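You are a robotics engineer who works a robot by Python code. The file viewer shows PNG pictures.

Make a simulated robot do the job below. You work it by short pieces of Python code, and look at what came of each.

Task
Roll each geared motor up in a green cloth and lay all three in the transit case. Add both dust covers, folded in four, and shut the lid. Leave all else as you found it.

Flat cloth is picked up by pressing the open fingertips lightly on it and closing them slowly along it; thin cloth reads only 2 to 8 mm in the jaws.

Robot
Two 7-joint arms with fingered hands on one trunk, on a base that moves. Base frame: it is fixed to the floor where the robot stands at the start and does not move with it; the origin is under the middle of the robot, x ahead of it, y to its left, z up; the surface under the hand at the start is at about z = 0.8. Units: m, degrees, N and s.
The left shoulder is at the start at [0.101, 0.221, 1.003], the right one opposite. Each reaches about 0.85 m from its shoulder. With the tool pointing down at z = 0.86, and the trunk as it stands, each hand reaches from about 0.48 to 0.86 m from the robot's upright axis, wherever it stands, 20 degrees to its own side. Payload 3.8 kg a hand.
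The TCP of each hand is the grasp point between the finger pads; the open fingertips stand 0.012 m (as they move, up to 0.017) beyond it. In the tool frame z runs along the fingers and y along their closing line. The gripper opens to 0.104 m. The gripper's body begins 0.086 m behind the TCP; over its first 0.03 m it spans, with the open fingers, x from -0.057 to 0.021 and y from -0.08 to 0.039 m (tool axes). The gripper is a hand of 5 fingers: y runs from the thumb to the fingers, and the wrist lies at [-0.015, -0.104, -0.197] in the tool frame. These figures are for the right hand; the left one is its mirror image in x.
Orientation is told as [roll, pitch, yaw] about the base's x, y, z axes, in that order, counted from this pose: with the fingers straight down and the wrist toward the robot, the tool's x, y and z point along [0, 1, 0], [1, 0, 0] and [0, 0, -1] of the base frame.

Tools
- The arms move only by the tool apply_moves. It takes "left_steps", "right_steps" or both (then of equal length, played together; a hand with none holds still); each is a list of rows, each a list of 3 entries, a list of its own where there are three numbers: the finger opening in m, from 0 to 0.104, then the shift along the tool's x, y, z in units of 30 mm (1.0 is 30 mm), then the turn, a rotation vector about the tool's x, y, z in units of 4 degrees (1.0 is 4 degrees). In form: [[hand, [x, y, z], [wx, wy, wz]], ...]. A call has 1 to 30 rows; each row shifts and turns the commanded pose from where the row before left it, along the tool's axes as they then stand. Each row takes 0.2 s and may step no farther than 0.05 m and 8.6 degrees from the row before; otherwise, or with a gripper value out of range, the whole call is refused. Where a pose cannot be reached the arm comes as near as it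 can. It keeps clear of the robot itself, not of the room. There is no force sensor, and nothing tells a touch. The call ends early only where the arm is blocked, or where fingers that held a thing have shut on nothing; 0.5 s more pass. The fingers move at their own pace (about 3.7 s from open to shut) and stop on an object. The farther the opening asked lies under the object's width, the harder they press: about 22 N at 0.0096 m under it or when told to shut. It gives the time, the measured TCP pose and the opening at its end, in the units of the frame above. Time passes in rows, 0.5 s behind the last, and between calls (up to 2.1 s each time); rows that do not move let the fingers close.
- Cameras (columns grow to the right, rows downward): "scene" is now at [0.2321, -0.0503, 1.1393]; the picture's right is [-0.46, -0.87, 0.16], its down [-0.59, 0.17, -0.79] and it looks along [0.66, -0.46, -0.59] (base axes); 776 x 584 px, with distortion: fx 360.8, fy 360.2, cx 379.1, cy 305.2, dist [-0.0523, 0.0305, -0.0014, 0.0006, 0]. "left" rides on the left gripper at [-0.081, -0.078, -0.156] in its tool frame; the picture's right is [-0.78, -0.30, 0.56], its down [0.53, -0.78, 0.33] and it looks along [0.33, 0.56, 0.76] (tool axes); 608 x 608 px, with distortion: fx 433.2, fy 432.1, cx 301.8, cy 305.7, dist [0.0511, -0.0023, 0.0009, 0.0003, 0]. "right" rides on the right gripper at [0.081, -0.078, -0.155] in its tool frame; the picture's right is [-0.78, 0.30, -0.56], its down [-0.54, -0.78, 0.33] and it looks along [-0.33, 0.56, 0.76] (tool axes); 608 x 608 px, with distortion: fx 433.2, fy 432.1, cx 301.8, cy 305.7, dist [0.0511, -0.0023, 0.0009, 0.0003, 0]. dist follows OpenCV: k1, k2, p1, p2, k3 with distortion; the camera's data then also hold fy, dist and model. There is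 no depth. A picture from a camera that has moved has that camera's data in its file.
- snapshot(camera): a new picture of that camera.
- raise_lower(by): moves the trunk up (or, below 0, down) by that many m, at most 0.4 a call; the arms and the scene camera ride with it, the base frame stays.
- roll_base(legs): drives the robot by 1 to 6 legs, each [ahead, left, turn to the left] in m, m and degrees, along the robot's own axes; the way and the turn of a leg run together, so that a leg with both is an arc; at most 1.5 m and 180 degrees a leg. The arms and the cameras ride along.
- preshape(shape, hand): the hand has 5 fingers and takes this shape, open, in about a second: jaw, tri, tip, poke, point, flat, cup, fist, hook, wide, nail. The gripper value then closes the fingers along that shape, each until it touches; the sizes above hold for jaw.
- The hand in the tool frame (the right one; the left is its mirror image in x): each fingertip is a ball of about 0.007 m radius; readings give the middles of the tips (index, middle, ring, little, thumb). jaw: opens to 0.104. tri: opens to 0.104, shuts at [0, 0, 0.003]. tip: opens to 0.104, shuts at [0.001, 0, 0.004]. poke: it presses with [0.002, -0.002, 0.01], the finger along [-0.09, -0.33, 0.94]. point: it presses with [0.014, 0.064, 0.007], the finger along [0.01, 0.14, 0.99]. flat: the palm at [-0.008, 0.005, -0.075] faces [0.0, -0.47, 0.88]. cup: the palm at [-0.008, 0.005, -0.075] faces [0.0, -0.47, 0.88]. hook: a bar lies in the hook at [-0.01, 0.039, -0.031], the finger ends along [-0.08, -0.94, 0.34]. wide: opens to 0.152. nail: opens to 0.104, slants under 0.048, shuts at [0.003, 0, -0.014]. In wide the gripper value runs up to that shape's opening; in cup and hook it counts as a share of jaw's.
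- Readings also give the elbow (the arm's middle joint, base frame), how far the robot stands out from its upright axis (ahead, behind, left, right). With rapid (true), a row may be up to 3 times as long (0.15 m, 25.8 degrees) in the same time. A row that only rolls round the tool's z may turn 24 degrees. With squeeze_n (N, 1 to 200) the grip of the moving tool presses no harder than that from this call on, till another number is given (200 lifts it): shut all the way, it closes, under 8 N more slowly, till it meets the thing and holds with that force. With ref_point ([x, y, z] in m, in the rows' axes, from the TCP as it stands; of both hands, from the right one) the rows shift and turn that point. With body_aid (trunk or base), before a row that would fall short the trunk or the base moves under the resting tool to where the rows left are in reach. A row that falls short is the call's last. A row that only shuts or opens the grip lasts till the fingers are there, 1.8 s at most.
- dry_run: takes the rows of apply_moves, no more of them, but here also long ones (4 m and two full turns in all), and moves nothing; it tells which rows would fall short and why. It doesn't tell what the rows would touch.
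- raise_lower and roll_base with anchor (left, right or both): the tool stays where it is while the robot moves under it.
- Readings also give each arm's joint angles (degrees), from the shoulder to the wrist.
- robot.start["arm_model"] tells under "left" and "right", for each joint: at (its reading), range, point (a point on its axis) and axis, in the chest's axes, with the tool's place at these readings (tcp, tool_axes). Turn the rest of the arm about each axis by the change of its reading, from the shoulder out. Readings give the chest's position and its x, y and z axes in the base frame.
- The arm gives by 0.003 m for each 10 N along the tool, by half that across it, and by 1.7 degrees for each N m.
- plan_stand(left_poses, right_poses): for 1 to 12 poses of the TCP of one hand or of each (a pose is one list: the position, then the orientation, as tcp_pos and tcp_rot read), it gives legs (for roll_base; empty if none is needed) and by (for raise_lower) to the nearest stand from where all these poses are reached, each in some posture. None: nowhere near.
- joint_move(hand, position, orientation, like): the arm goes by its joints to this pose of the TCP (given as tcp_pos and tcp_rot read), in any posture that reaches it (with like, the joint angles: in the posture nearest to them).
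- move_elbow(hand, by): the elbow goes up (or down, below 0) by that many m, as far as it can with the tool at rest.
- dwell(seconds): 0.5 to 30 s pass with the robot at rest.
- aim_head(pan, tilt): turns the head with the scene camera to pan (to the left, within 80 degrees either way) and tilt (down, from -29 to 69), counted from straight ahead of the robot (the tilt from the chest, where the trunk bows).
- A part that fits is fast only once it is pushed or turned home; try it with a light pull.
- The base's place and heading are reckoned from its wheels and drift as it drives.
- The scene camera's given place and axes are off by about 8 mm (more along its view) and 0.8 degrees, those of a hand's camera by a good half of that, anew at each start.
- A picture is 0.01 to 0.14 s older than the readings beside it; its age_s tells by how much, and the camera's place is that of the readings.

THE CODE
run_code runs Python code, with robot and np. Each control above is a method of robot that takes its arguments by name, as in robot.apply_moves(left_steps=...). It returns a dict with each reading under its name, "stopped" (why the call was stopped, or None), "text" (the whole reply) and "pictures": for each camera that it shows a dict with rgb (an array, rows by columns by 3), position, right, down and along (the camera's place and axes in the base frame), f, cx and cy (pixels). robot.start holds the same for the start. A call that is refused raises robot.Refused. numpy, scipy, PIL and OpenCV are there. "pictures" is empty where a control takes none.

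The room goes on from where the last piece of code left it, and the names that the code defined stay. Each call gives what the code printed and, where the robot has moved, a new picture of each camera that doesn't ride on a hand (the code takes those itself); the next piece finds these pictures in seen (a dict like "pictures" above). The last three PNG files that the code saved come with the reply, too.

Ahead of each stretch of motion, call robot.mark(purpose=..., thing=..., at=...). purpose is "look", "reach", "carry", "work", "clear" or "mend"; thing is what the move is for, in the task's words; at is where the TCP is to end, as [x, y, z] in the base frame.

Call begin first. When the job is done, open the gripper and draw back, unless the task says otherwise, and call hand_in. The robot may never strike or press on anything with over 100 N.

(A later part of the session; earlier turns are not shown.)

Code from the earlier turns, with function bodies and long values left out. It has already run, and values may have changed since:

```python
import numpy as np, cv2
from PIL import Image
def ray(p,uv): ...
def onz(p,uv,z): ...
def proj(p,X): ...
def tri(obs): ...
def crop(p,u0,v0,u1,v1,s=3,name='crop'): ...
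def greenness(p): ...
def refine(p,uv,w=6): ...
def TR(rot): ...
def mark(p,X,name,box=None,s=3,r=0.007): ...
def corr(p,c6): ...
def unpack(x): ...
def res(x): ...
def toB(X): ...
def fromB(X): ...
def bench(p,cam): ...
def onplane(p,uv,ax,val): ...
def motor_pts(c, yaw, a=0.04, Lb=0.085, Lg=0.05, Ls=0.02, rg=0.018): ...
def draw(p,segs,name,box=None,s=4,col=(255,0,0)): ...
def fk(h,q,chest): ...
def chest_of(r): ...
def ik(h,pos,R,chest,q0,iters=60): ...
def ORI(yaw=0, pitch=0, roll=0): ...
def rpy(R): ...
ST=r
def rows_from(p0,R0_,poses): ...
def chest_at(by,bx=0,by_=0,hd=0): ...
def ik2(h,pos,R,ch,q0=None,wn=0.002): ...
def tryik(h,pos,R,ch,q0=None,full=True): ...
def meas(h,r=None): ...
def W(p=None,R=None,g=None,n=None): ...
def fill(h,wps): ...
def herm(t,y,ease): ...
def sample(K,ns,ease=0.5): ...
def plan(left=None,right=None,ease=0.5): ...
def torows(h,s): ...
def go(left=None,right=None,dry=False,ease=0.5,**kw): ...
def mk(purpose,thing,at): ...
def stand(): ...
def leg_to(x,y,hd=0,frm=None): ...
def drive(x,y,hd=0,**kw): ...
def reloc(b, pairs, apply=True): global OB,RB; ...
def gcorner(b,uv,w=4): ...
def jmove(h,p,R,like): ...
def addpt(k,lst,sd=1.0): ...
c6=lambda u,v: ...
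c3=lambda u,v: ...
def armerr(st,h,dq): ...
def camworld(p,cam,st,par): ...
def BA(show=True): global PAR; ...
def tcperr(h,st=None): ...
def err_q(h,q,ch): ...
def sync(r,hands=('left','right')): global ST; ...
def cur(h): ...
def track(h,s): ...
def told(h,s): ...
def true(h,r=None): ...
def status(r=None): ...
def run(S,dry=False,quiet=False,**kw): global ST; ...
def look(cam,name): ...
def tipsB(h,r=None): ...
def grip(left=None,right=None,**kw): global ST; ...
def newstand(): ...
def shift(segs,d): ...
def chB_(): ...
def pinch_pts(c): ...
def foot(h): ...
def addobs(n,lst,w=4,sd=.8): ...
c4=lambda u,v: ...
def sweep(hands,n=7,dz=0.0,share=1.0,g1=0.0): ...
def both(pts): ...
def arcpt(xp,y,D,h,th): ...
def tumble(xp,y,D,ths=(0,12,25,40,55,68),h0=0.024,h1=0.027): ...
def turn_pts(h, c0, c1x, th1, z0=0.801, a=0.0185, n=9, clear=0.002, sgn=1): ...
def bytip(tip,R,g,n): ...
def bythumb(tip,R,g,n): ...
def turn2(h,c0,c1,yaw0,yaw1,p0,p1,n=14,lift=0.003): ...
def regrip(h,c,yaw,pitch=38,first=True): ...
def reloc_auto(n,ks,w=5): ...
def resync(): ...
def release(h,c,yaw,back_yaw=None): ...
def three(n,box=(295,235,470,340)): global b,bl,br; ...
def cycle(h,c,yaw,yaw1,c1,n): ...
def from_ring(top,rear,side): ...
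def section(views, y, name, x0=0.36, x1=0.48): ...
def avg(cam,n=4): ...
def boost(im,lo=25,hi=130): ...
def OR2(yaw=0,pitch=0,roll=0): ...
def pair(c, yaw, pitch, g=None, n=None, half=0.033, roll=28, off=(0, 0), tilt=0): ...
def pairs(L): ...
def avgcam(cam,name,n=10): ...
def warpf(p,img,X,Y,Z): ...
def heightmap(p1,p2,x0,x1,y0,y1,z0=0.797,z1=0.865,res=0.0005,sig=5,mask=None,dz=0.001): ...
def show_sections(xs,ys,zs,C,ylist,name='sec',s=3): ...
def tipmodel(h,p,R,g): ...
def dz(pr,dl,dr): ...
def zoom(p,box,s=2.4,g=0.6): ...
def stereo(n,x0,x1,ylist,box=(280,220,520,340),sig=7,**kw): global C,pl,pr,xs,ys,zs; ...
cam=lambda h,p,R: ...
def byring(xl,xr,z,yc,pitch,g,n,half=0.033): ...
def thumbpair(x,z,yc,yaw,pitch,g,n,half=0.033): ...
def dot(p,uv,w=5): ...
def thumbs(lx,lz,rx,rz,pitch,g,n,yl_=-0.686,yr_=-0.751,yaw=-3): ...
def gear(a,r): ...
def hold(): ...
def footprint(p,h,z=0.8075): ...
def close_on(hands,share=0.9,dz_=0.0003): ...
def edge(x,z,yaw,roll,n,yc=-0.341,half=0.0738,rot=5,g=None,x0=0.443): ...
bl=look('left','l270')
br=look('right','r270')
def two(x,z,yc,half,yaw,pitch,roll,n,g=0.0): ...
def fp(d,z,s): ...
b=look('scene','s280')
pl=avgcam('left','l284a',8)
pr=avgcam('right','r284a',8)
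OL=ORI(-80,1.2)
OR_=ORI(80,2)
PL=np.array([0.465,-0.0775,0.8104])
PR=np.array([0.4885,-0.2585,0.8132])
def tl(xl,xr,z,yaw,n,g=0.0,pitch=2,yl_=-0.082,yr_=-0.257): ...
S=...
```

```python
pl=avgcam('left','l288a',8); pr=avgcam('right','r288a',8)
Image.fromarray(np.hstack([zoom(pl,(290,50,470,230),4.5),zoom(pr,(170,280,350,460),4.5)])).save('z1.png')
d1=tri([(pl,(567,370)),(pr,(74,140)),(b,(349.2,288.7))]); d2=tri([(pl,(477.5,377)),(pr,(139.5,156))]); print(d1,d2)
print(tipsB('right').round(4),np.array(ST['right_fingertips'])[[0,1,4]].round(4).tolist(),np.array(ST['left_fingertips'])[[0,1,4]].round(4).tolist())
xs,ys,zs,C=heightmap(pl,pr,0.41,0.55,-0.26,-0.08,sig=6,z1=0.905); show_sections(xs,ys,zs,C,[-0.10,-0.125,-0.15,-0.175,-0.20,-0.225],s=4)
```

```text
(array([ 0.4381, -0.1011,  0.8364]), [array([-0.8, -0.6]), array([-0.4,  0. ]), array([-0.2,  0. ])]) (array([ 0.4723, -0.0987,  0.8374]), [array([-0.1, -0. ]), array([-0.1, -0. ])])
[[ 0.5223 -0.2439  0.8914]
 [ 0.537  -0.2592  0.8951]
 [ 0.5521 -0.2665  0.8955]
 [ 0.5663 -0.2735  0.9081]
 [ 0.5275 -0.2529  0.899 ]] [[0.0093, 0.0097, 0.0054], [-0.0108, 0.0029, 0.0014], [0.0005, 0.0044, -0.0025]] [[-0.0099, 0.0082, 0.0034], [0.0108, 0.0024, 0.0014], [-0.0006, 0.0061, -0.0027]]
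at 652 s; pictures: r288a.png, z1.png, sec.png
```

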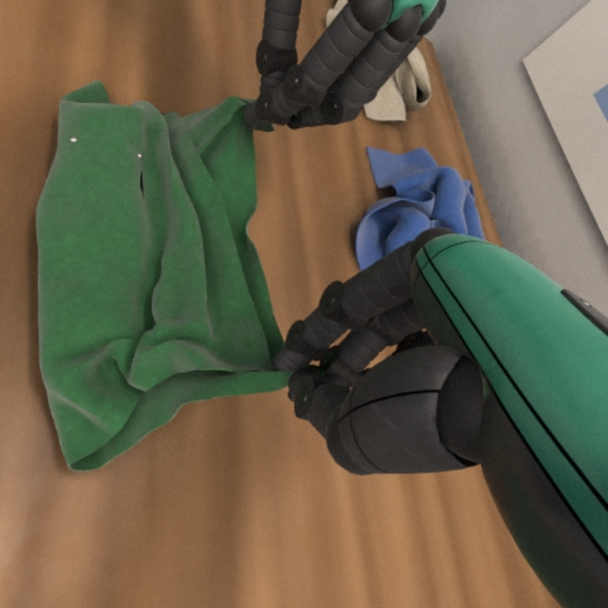

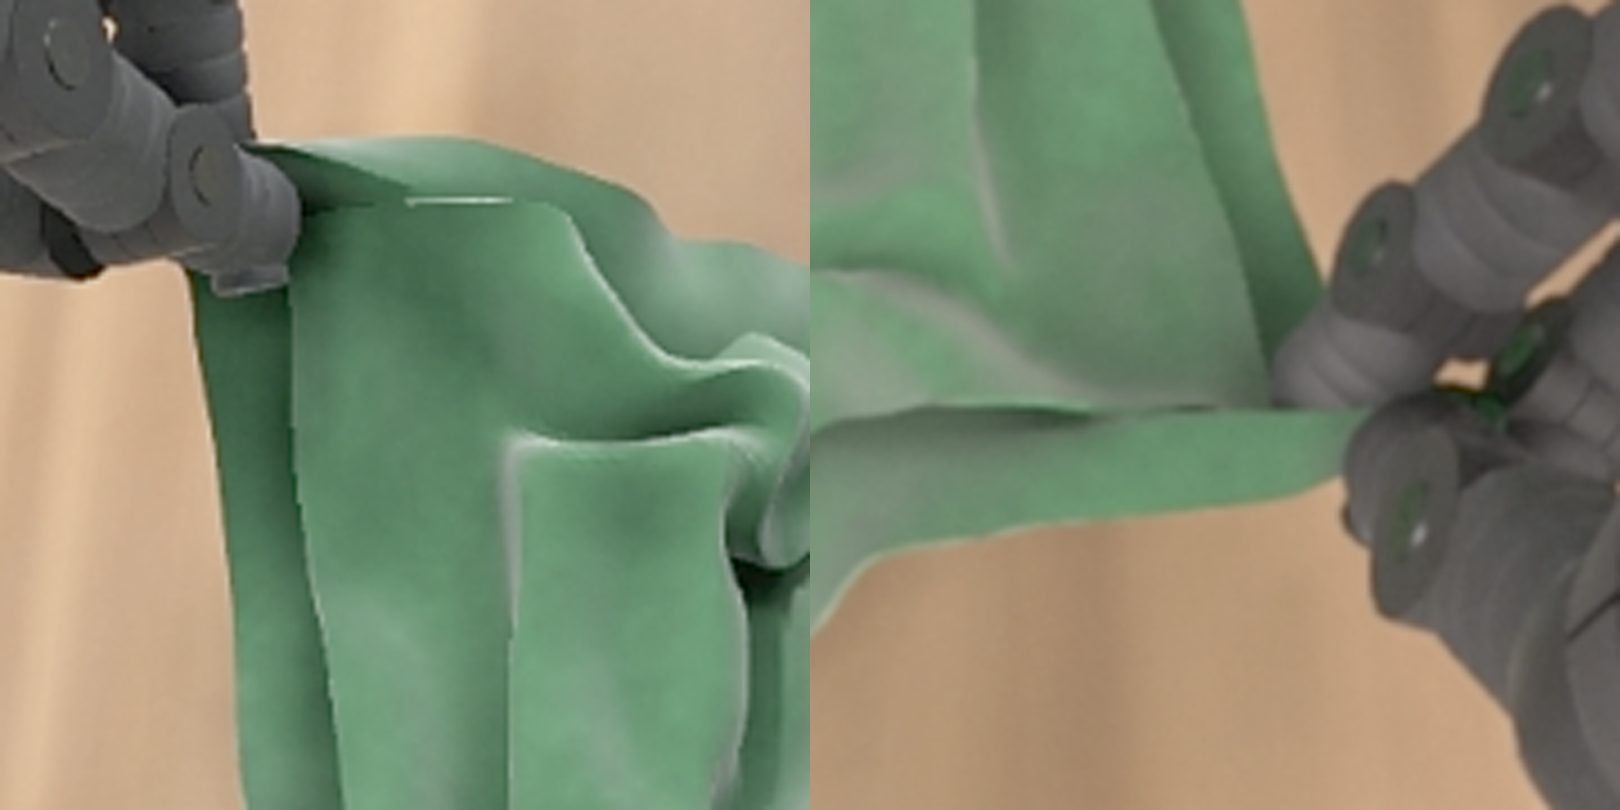

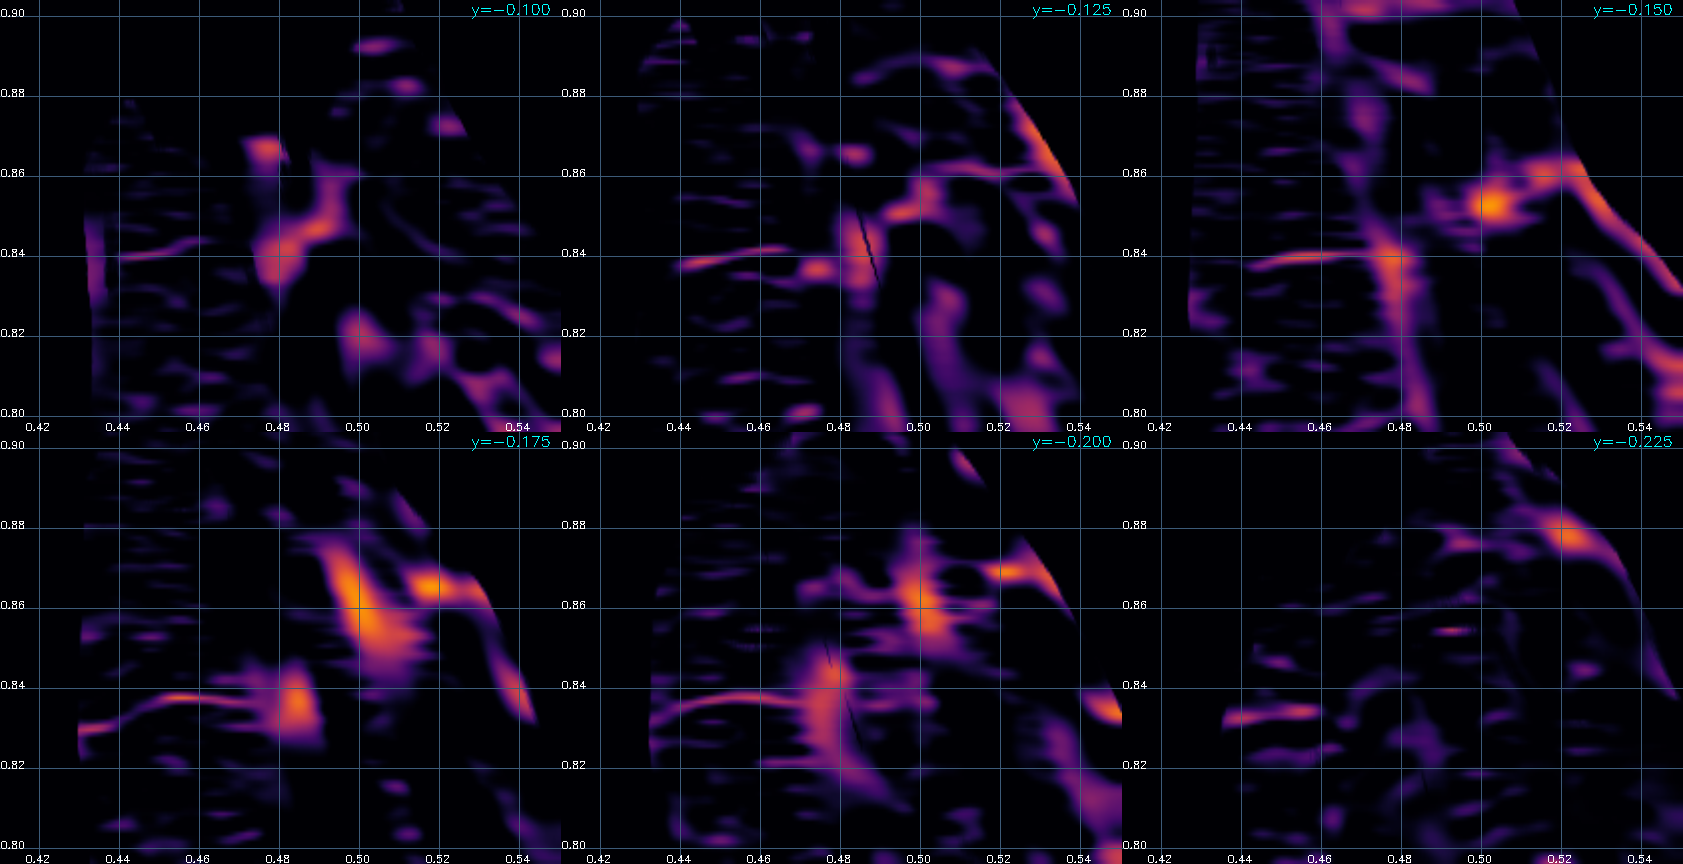

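```python
mk('mend','green cloth',[0.528,-0.082,0.937])
S=plan(**pairs([tl(0.528,0.526,0.937,59,7)])); assert run(S,dry=True); run(S); three(289,(280,180,520,330))
```

```text
7 rows: every row is in reach
left B [ 0.5279 -0.0828  0.9365] lag [-0.3 -1.4 -0.4] ang 0.4 w 0.0 q [  96   37 -110   82  111  -36  -26] elb [0.24 0.21 1.23]
right B [ 0.5258 -0.2565  0.9353] lag [-0.3  0.3 -1.6] ang 0.5 w 0.0007 q [ 88  42 -99  82 105 -40 -28] elb [ 0.22 -0.56  1.2 ]
t 654.1 stopped None
at 654 s; pictures: scene, s289.png, c0.png, c1.png
```

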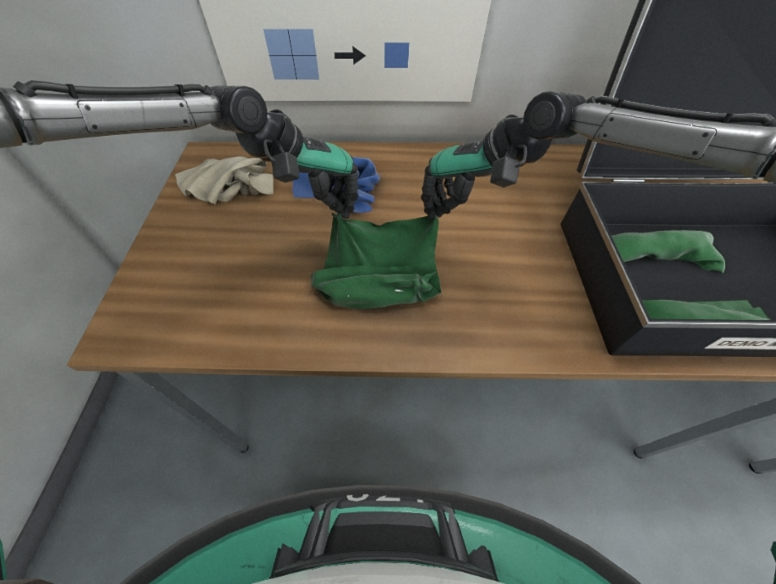

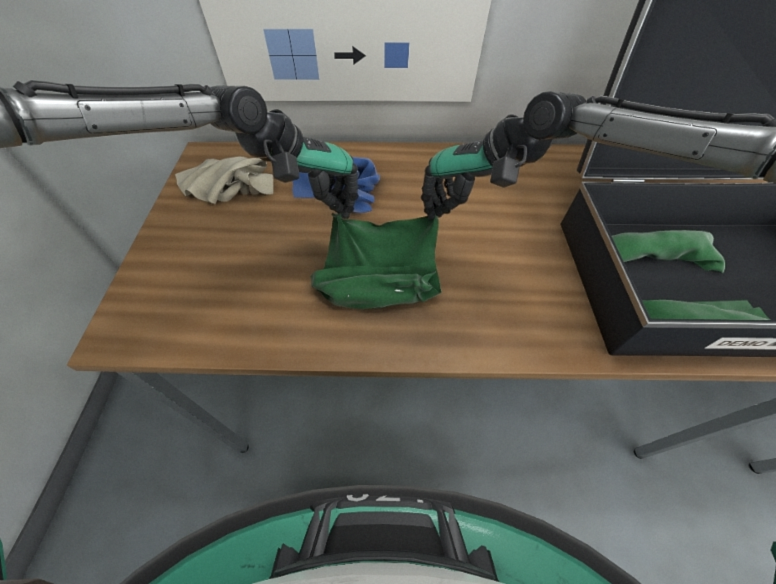

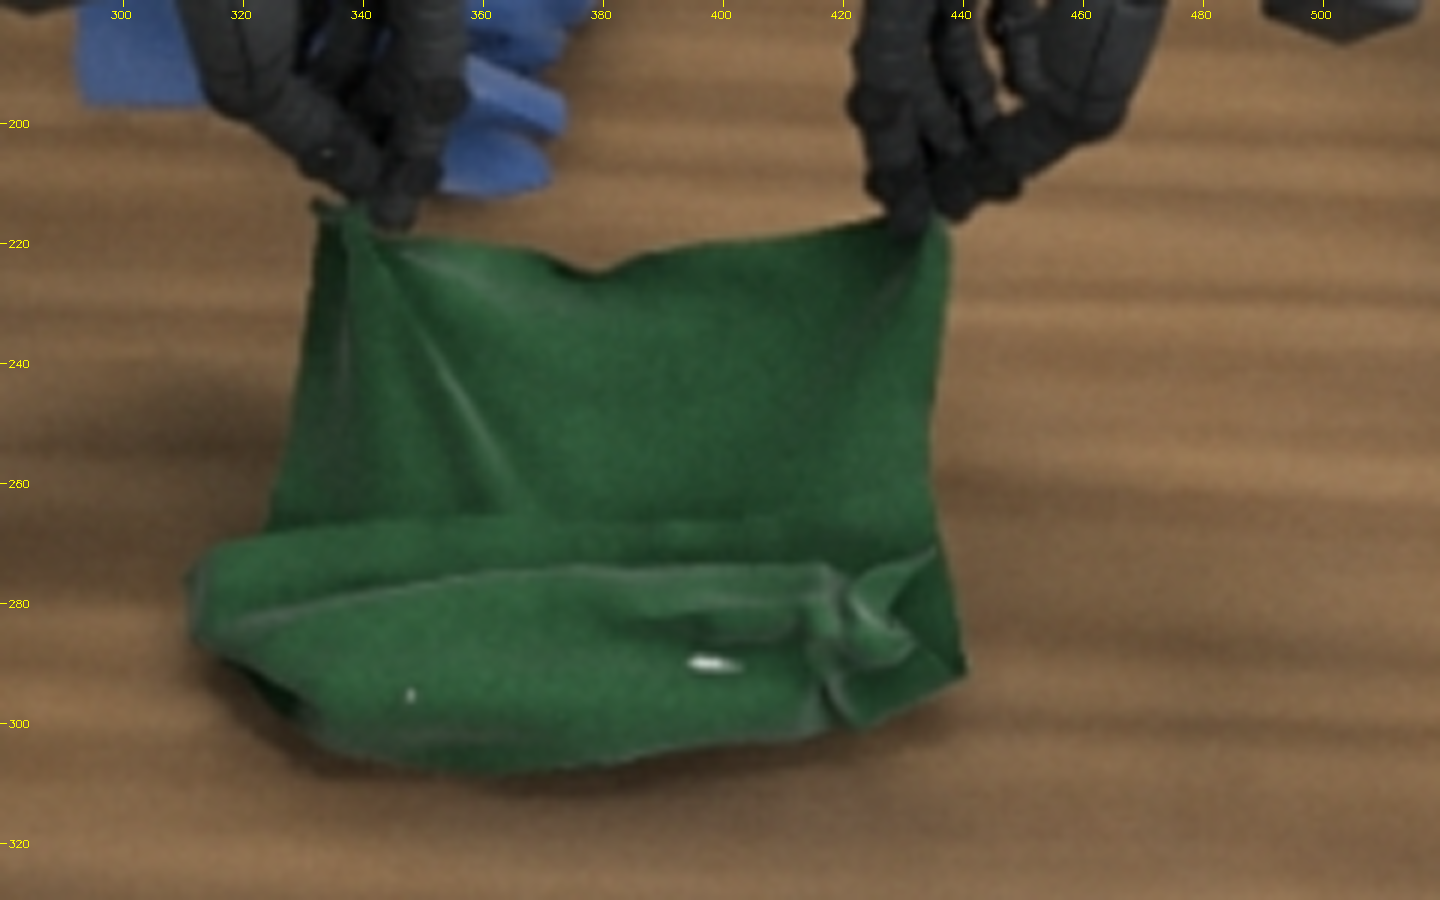

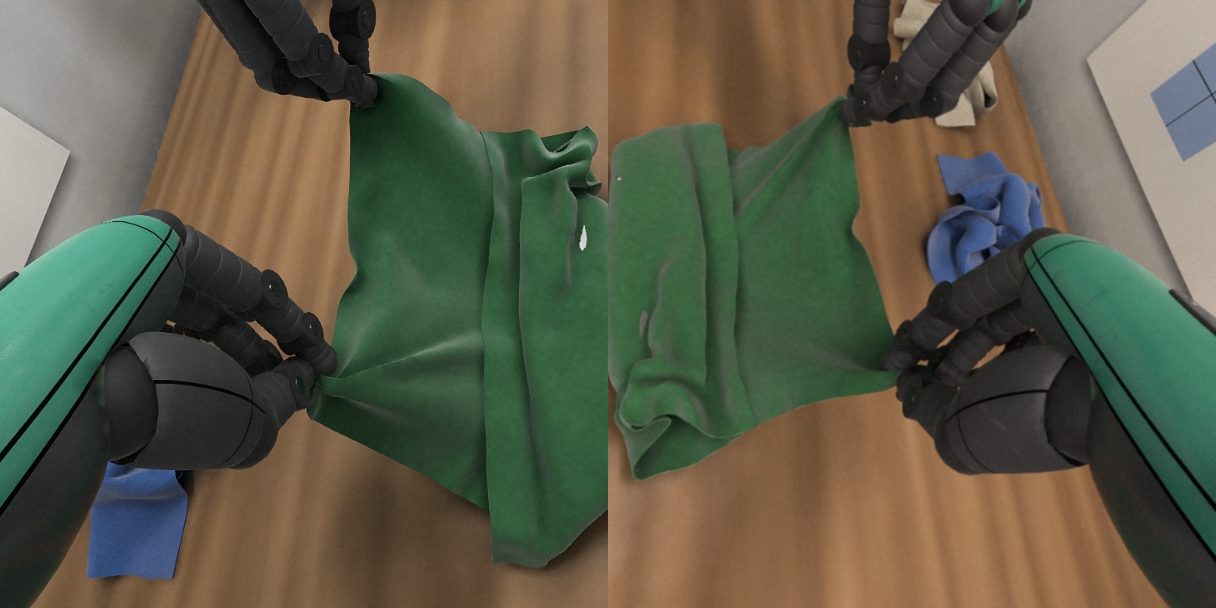

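```python
mk('mend','green cloth',[0.615,-0.082,0.816])
S=plan(**pairs([tl(0.565,0.566,0.903,54,4,pitch=3),tl(0.598,0.601,0.858,48,4,pitch=4),tl(0.614,0.618,0.8175,45,5,pitch=4)]))
assert run(S,dry=True); run(S); three(290,(280,180,520,330))
```

```text
13 rows: every row is in reach
!! stopped in row 13 (left hand): the held thing left the tool; the commanded pose is now the measured one []
left B [ 0.6133 -0.0826  0.8171] lag [-0.8 -1.  -0.3] ang 0.4 w 0.0 q [  77   18 -103   44  116  -29  -35] elb [0.26 0.12 1.14]
right B [ 0.6179 -0.2561  0.8162] lag [-0.2  0.8 -1.2] ang 0.4 w 0.0007 q [ 72  20 -92  41 111 -32 -40] elb [ 0.25 -0.45  1.12]
t 657.4 stopped stopped in row 13 (left hand): the held thing left the tool; the commanded pose is now the measured one
Traceback (most recent call last):
  File "code203", line 3, in <module>
    assert run(S,dry=True); run(S); three(290,(280,180,520,330))
                            ~~~^^^
  File "code20", line 50, in run
    print('!!',r['stopped'],[l for l in r['text'].split('\n') if 'short' in l]); status(); sync(r,list(S)); raise RuntimeError('stopped')
                                                                                                            ^^^^^^^^^^^^^^^^^^^^^^^^^^^^^
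RuntimeError: stopped
at 657 s; pictures: scene
```

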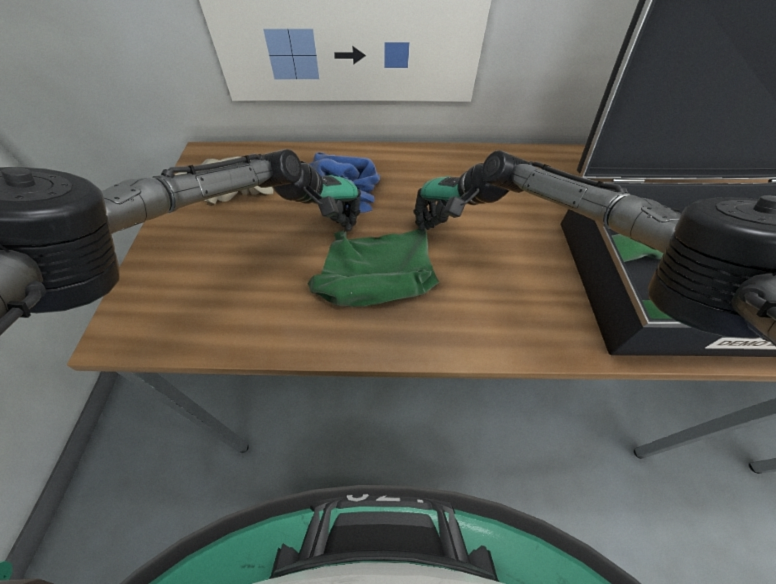

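```python
mk('reach','geared motor in green cloth',[0.45,-0.135,0.885])
pl_,Rl=cur('left'); pr_,Rr=cur('right')
S=plan(left=[W(pl_+[0.002,0,0.003],Rl,0.02,3),W(pl_+[0.008,0.002,0.04],Rl,0.03,3),W([0.54,-0.10,0.895],ORI(-22,6,-4),0.05,5),W([0.46,-0.125,0.89],ORI(6,8,-3),0.064,6)],
       right=[W(pr_+[0.002,0,0.003],Rr,0.022,3),W(pr_+[0.01,-0.002,0.04],Rr,0.03,3),W([0.53,-0.275,0.925],ORI(22,5,16),0.05,5),W([0.445,-0.285,0.945],OR2(5,6,28),0.07,6)])
print('cam gap',np.round([np.linalg.norm(cam('left',*a[:2])-cam('right',*c_[:2])) for a,c_ in zip(S['left'],S['right'])],3))
assert run(S,dry=True); run(S)
stereo(290,0.39,0.56,[-0.10,-0.125,-0.15,-0.175,-0.20,-0.225],box=(280,200,520,330))
```

```text
cam gap [0.184 0.184 0.184 0.185 0.187 0.188 0.18  0.171 0.164 0.157 0.151 0.143
 0.136 0.129 0.123 0.119 0.115]
17 rows: every row is in reach
left B [ 0.4603 -0.1244  0.89  ] lag [0.2 0.1 0.1] ang 0.2 w 0.063 q [  91   29 -114  108   31  -70  107] elb [0.25 0.18 1.21]
right B [ 0.445  -0.2853  0.945 ] lag [-0.  -0.3  0.1] ang 0.2 w 0.0677 q [  85   67 -104  118   43  -28   80] elb [ 0.13 -0.64  1.2 ]
t 661.7 stopped None
at 662 s; pictures: scene, c0.png, c1.png, sec.png
```

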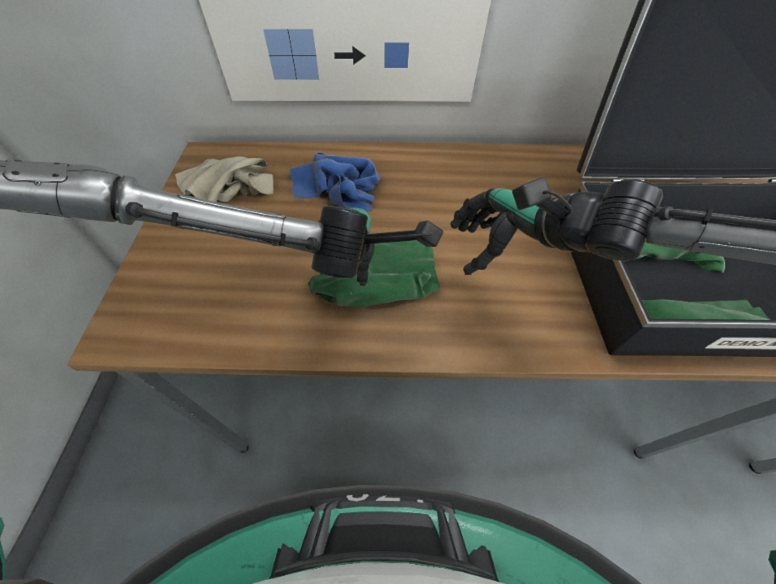

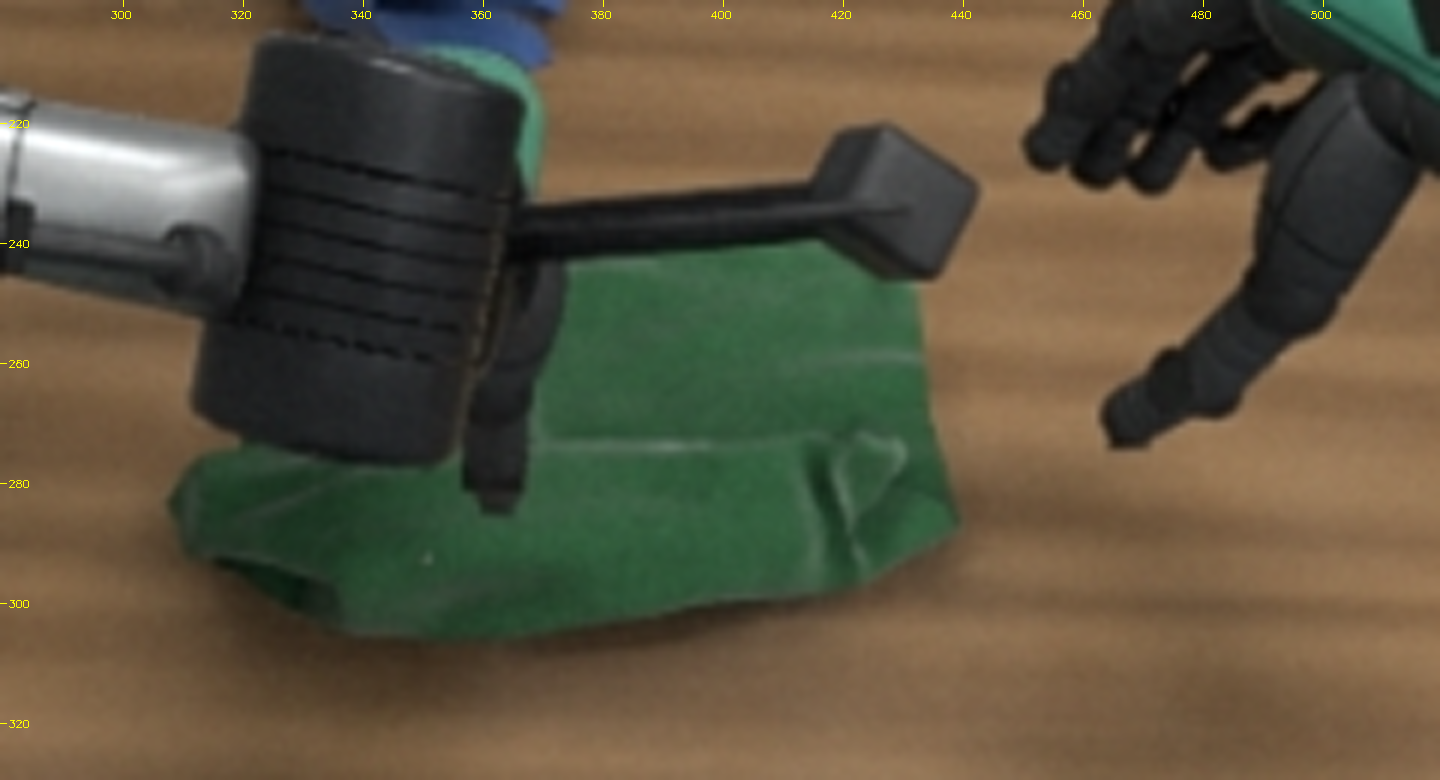

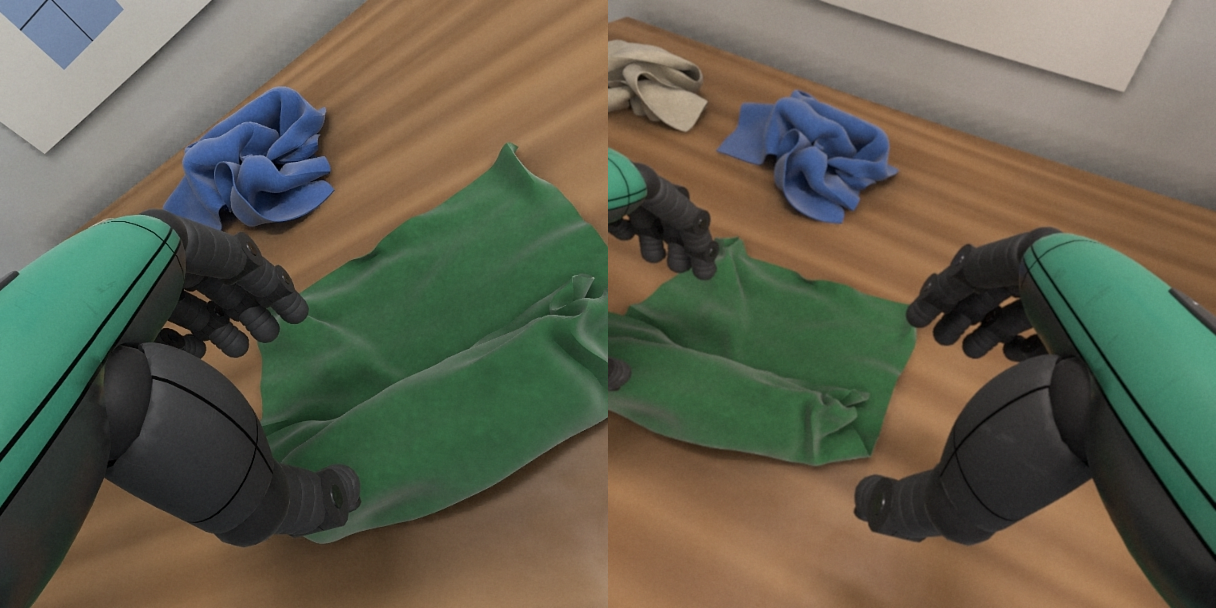

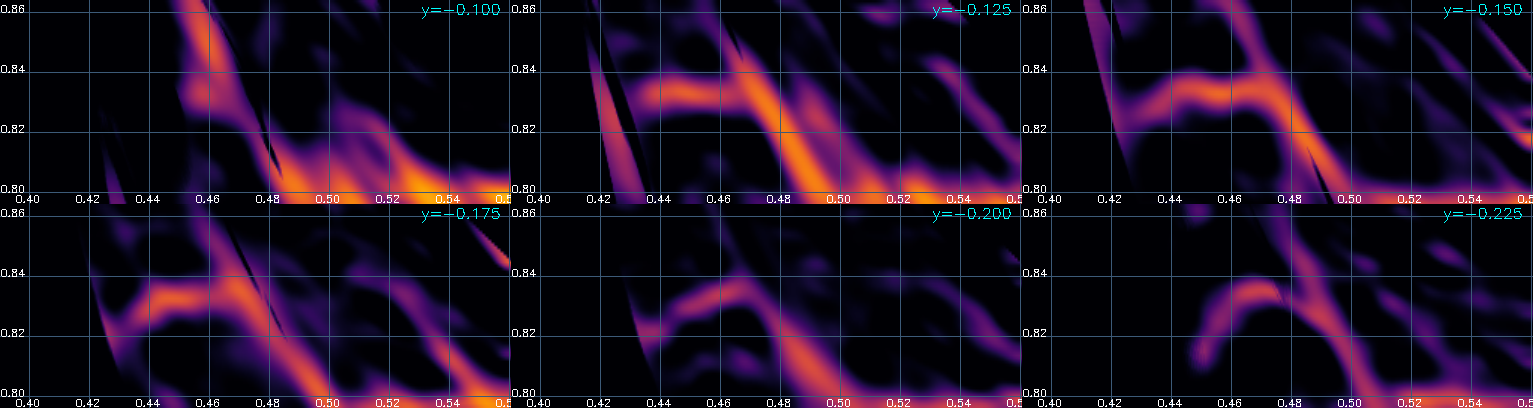

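```python
d_=onz(b,dot(b,(350.8,292.3),3),0.8365); print(d_)
yaw=6.0; u_=np.array([np.cos(np.radians(yaw)),np.sin(np.radians(yaw)),0]); v_=np.array([-u_[1],u_[0],0])
c=np.array([d_[0],d_[1],0.8201])+0.017*u_-0.039*v_; print(c)
mk('reach','geared motor in green cloth',[c[0],c[1],0.8275])
S=plan(left=[W([c[0]+0.003,c[1],0.862],ORI(yaw,8),0.066,3),W([c[0]+0.002,c[1],0.8272],ORI(yaw,8),0.063,5)],right=[W([0.437,-0.295,0.952],OR2(2,6,28),0.07,3),W([0.43,-0.305,0.957],OR2(0,6,28),0.07,5)])
assert run(S,dry=True); run(S,quiet=True); grip(left=0.02); t=tipsB('left'); print(t.round(4)); three(291,(280,200,520,340))
```

```text
[ 0.42907381 -0.10490261  0.8365    ]
[ 0.4500573  -0.14191198  0.8201    ]
8 rows: every row is in reach
left B [ 0.4521 -0.141   0.8274] lag [-0.1  0.4  0.2] ang 0.4 w 0.0261 q [  84   21 -117   99   27  -71  110] elb [0.26 0.14 1.17]
right B [ 0.4297 -0.3047  0.9568] lag [-0.4  0.2 -0.1] ang 0.1 w 0.0677 q [  84   73 -102  124   39  -32   86] elb [ 0.1  -0.65  1.2 ]
t 665.3 stopped None
[[ 0.4741 -0.1441  0.8261]
 [ 0.4716 -0.127   0.8249]
 [ 0.466  -0.1113  0.8287]
 [ 0.4605 -0.0976  0.842 ]
 [ 0.4234 -0.1467  0.819 ]]
at 667 s; pictures: scene, s291.png, c0.png, c1.png
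```

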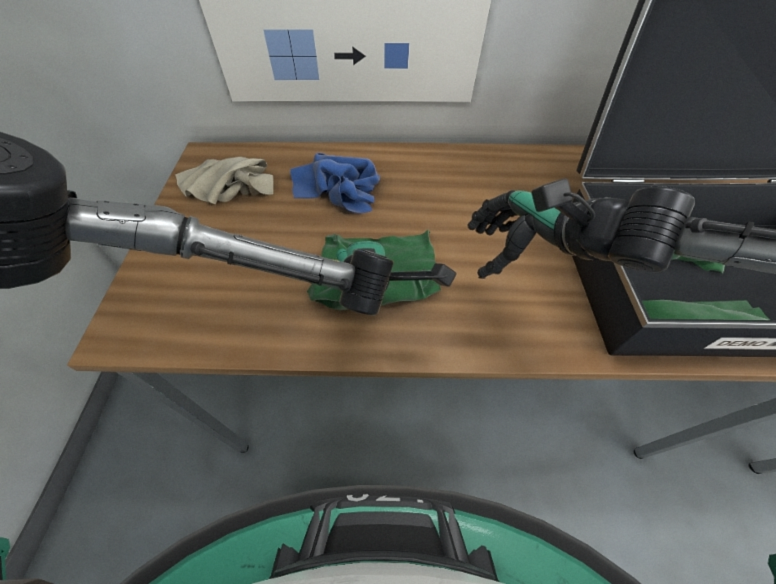

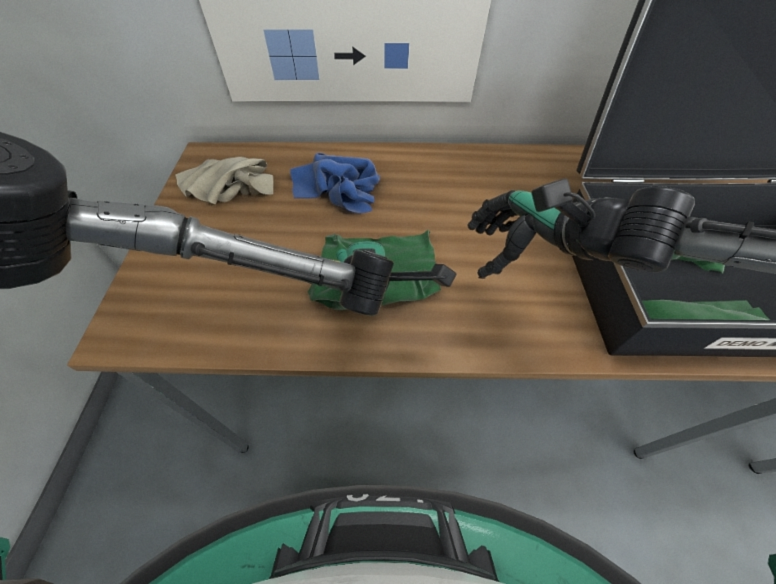

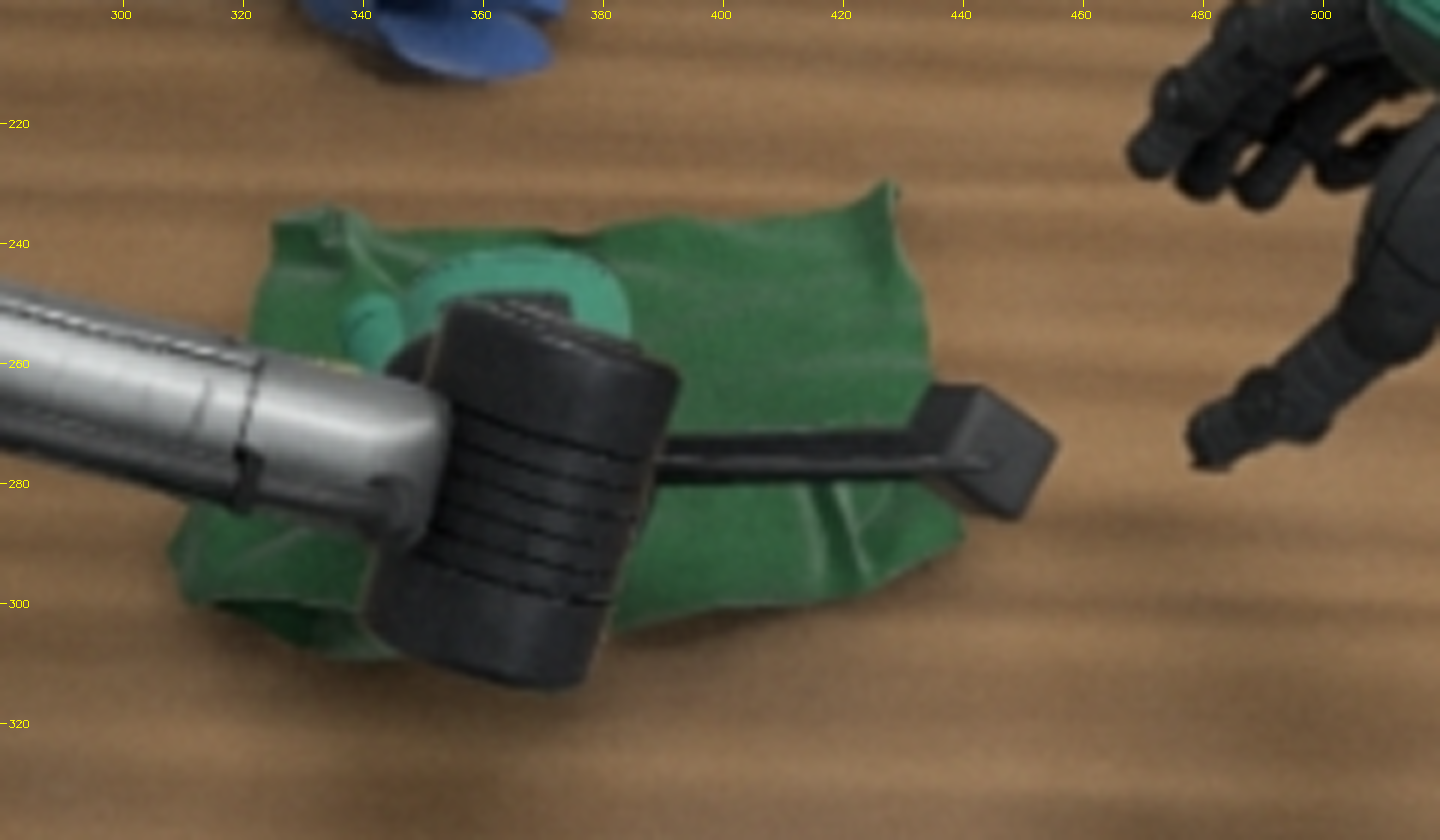

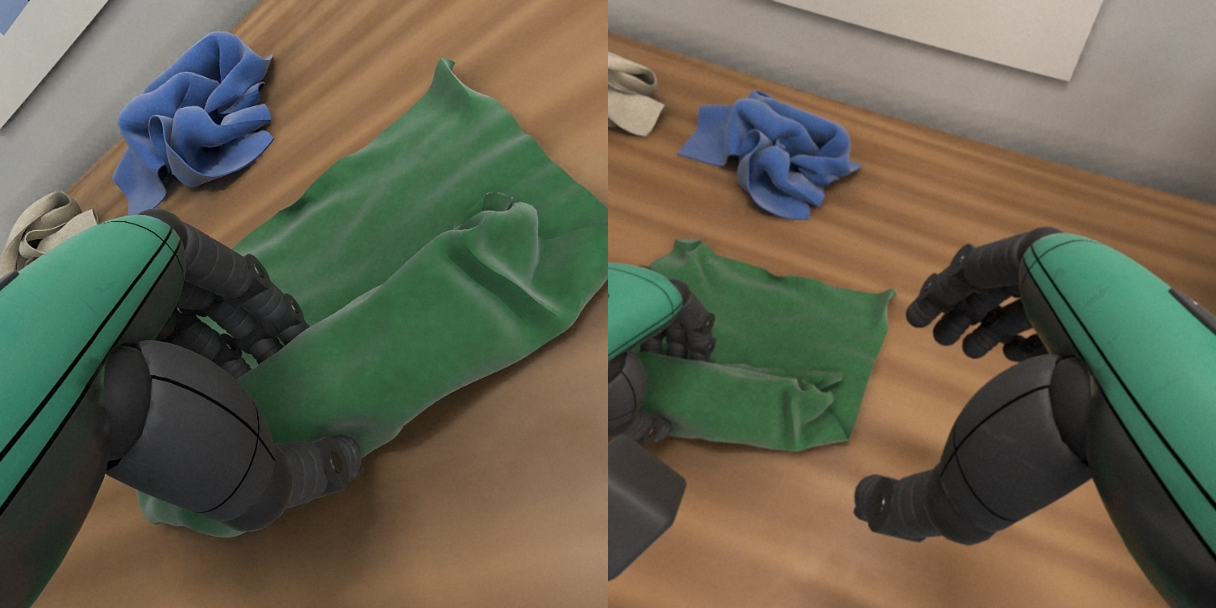

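```python
c0=np.array([0.4483,-0.1415,0.8201]); c1=np.array([0.425,-0.143,0.829])
mk('work','geared motor in green cloth',c1+[0.008,0,0.003])
S=plan(left=turn2('left',c0,c1,6,0,8,-57,n=11),ease=1); assert run(S,dry=True); run(S); print(tipsB('left').round(4)); three(292,(280,200,520,340))
```

```text
11 rows: every row is in reach
left B [ 0.4358 -0.1447  0.8314] lag [ 2.9 -1.2  3.1] ang 0.5 w 0.0257 q [ 76  -5 -97  26  97 -88  30] elb [0.26 0.01 1.14]
right B [ 0.4298 -0.3053  0.9566] lag [-0.3 -0.4 -0.3] ang 0.1 w 0.0677 q [  84   73 -101  124   39  -32   86] elb [ 0.1  -0.65  1.2 ]
t 670.7 stopped None
[[ 0.4448 -0.1498  0.8119]
 [ 0.4416 -0.133   0.813 ]
 [ 0.446  -0.1171  0.8175]
 [ 0.4527 -0.1027  0.8272]
 [ 0.4155 -0.1473  0.854 ]]
at 671 s; pictures: scene, s292.png, c0.png, c1.png
```

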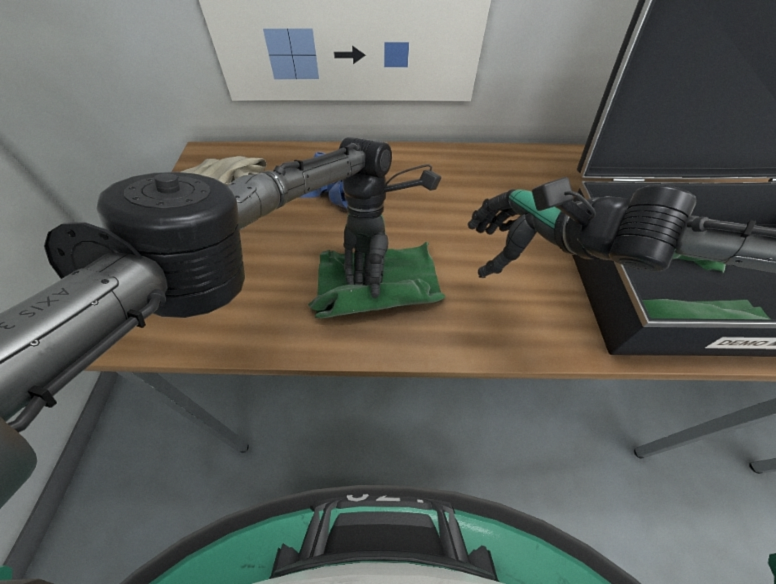

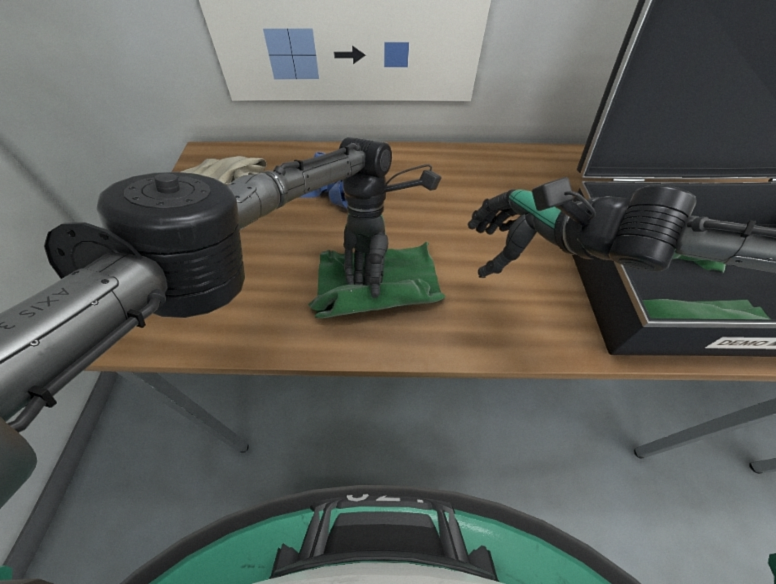

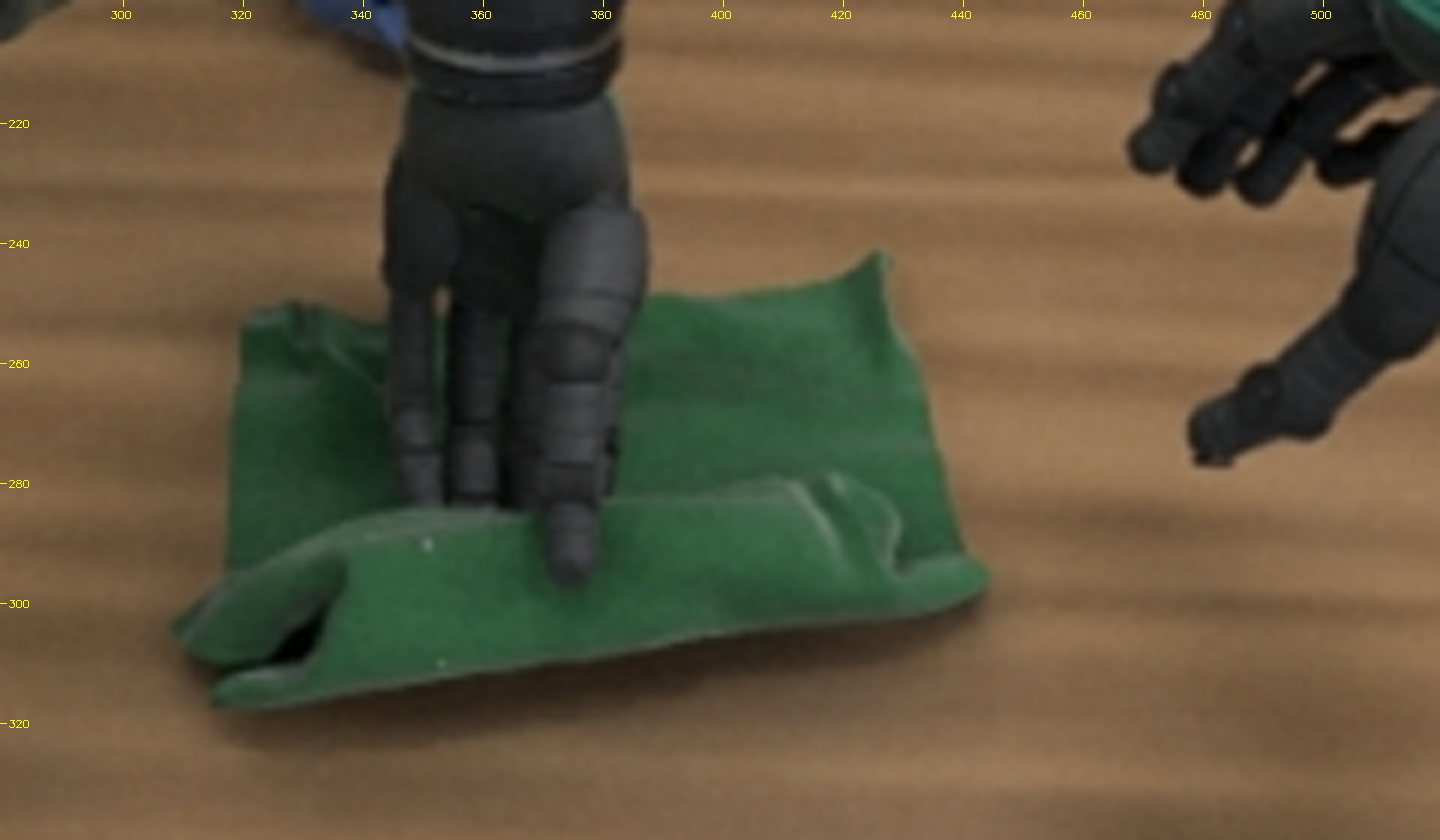

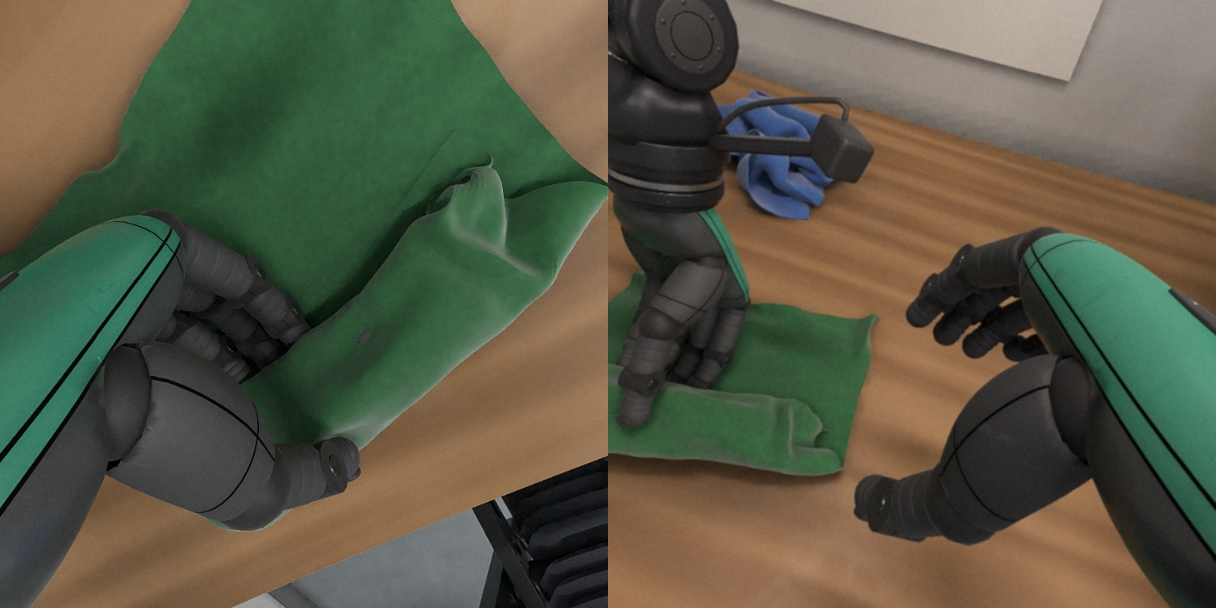

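```python
mk('clear','geared motor in green cloth',[0.42,-0.144,0.875])
S=plan(left=release('left',[0.4285,-0.1445],2,4)); assert run(S,dry=True); run(S)
stereo(293,0.37,0.50,[-0.13,-0.145,-0.16,-0.18,-0.20,-0.22])
```

```text
17 rows: every row is in reach
left B [ 0.4375 -0.1456  0.877 ] lag [-0.1 -0.3  1. ] ang 0.0 w 0.062 q [  91   25 -112  105   42  -70  101] elb [0.26 0.16 1.2 ]
right B [ 0.4296 -0.3047  0.9567] lag [-0.5  0.2 -0.2] ang 0.1 w 0.0677 q [  84   73 -102  124   39  -32   86] elb [ 0.1  -0.65  1.2 ]
t 674.5 stopped None
at 674 s; pictures: scene, c0.png, c1.png, sec.png
```

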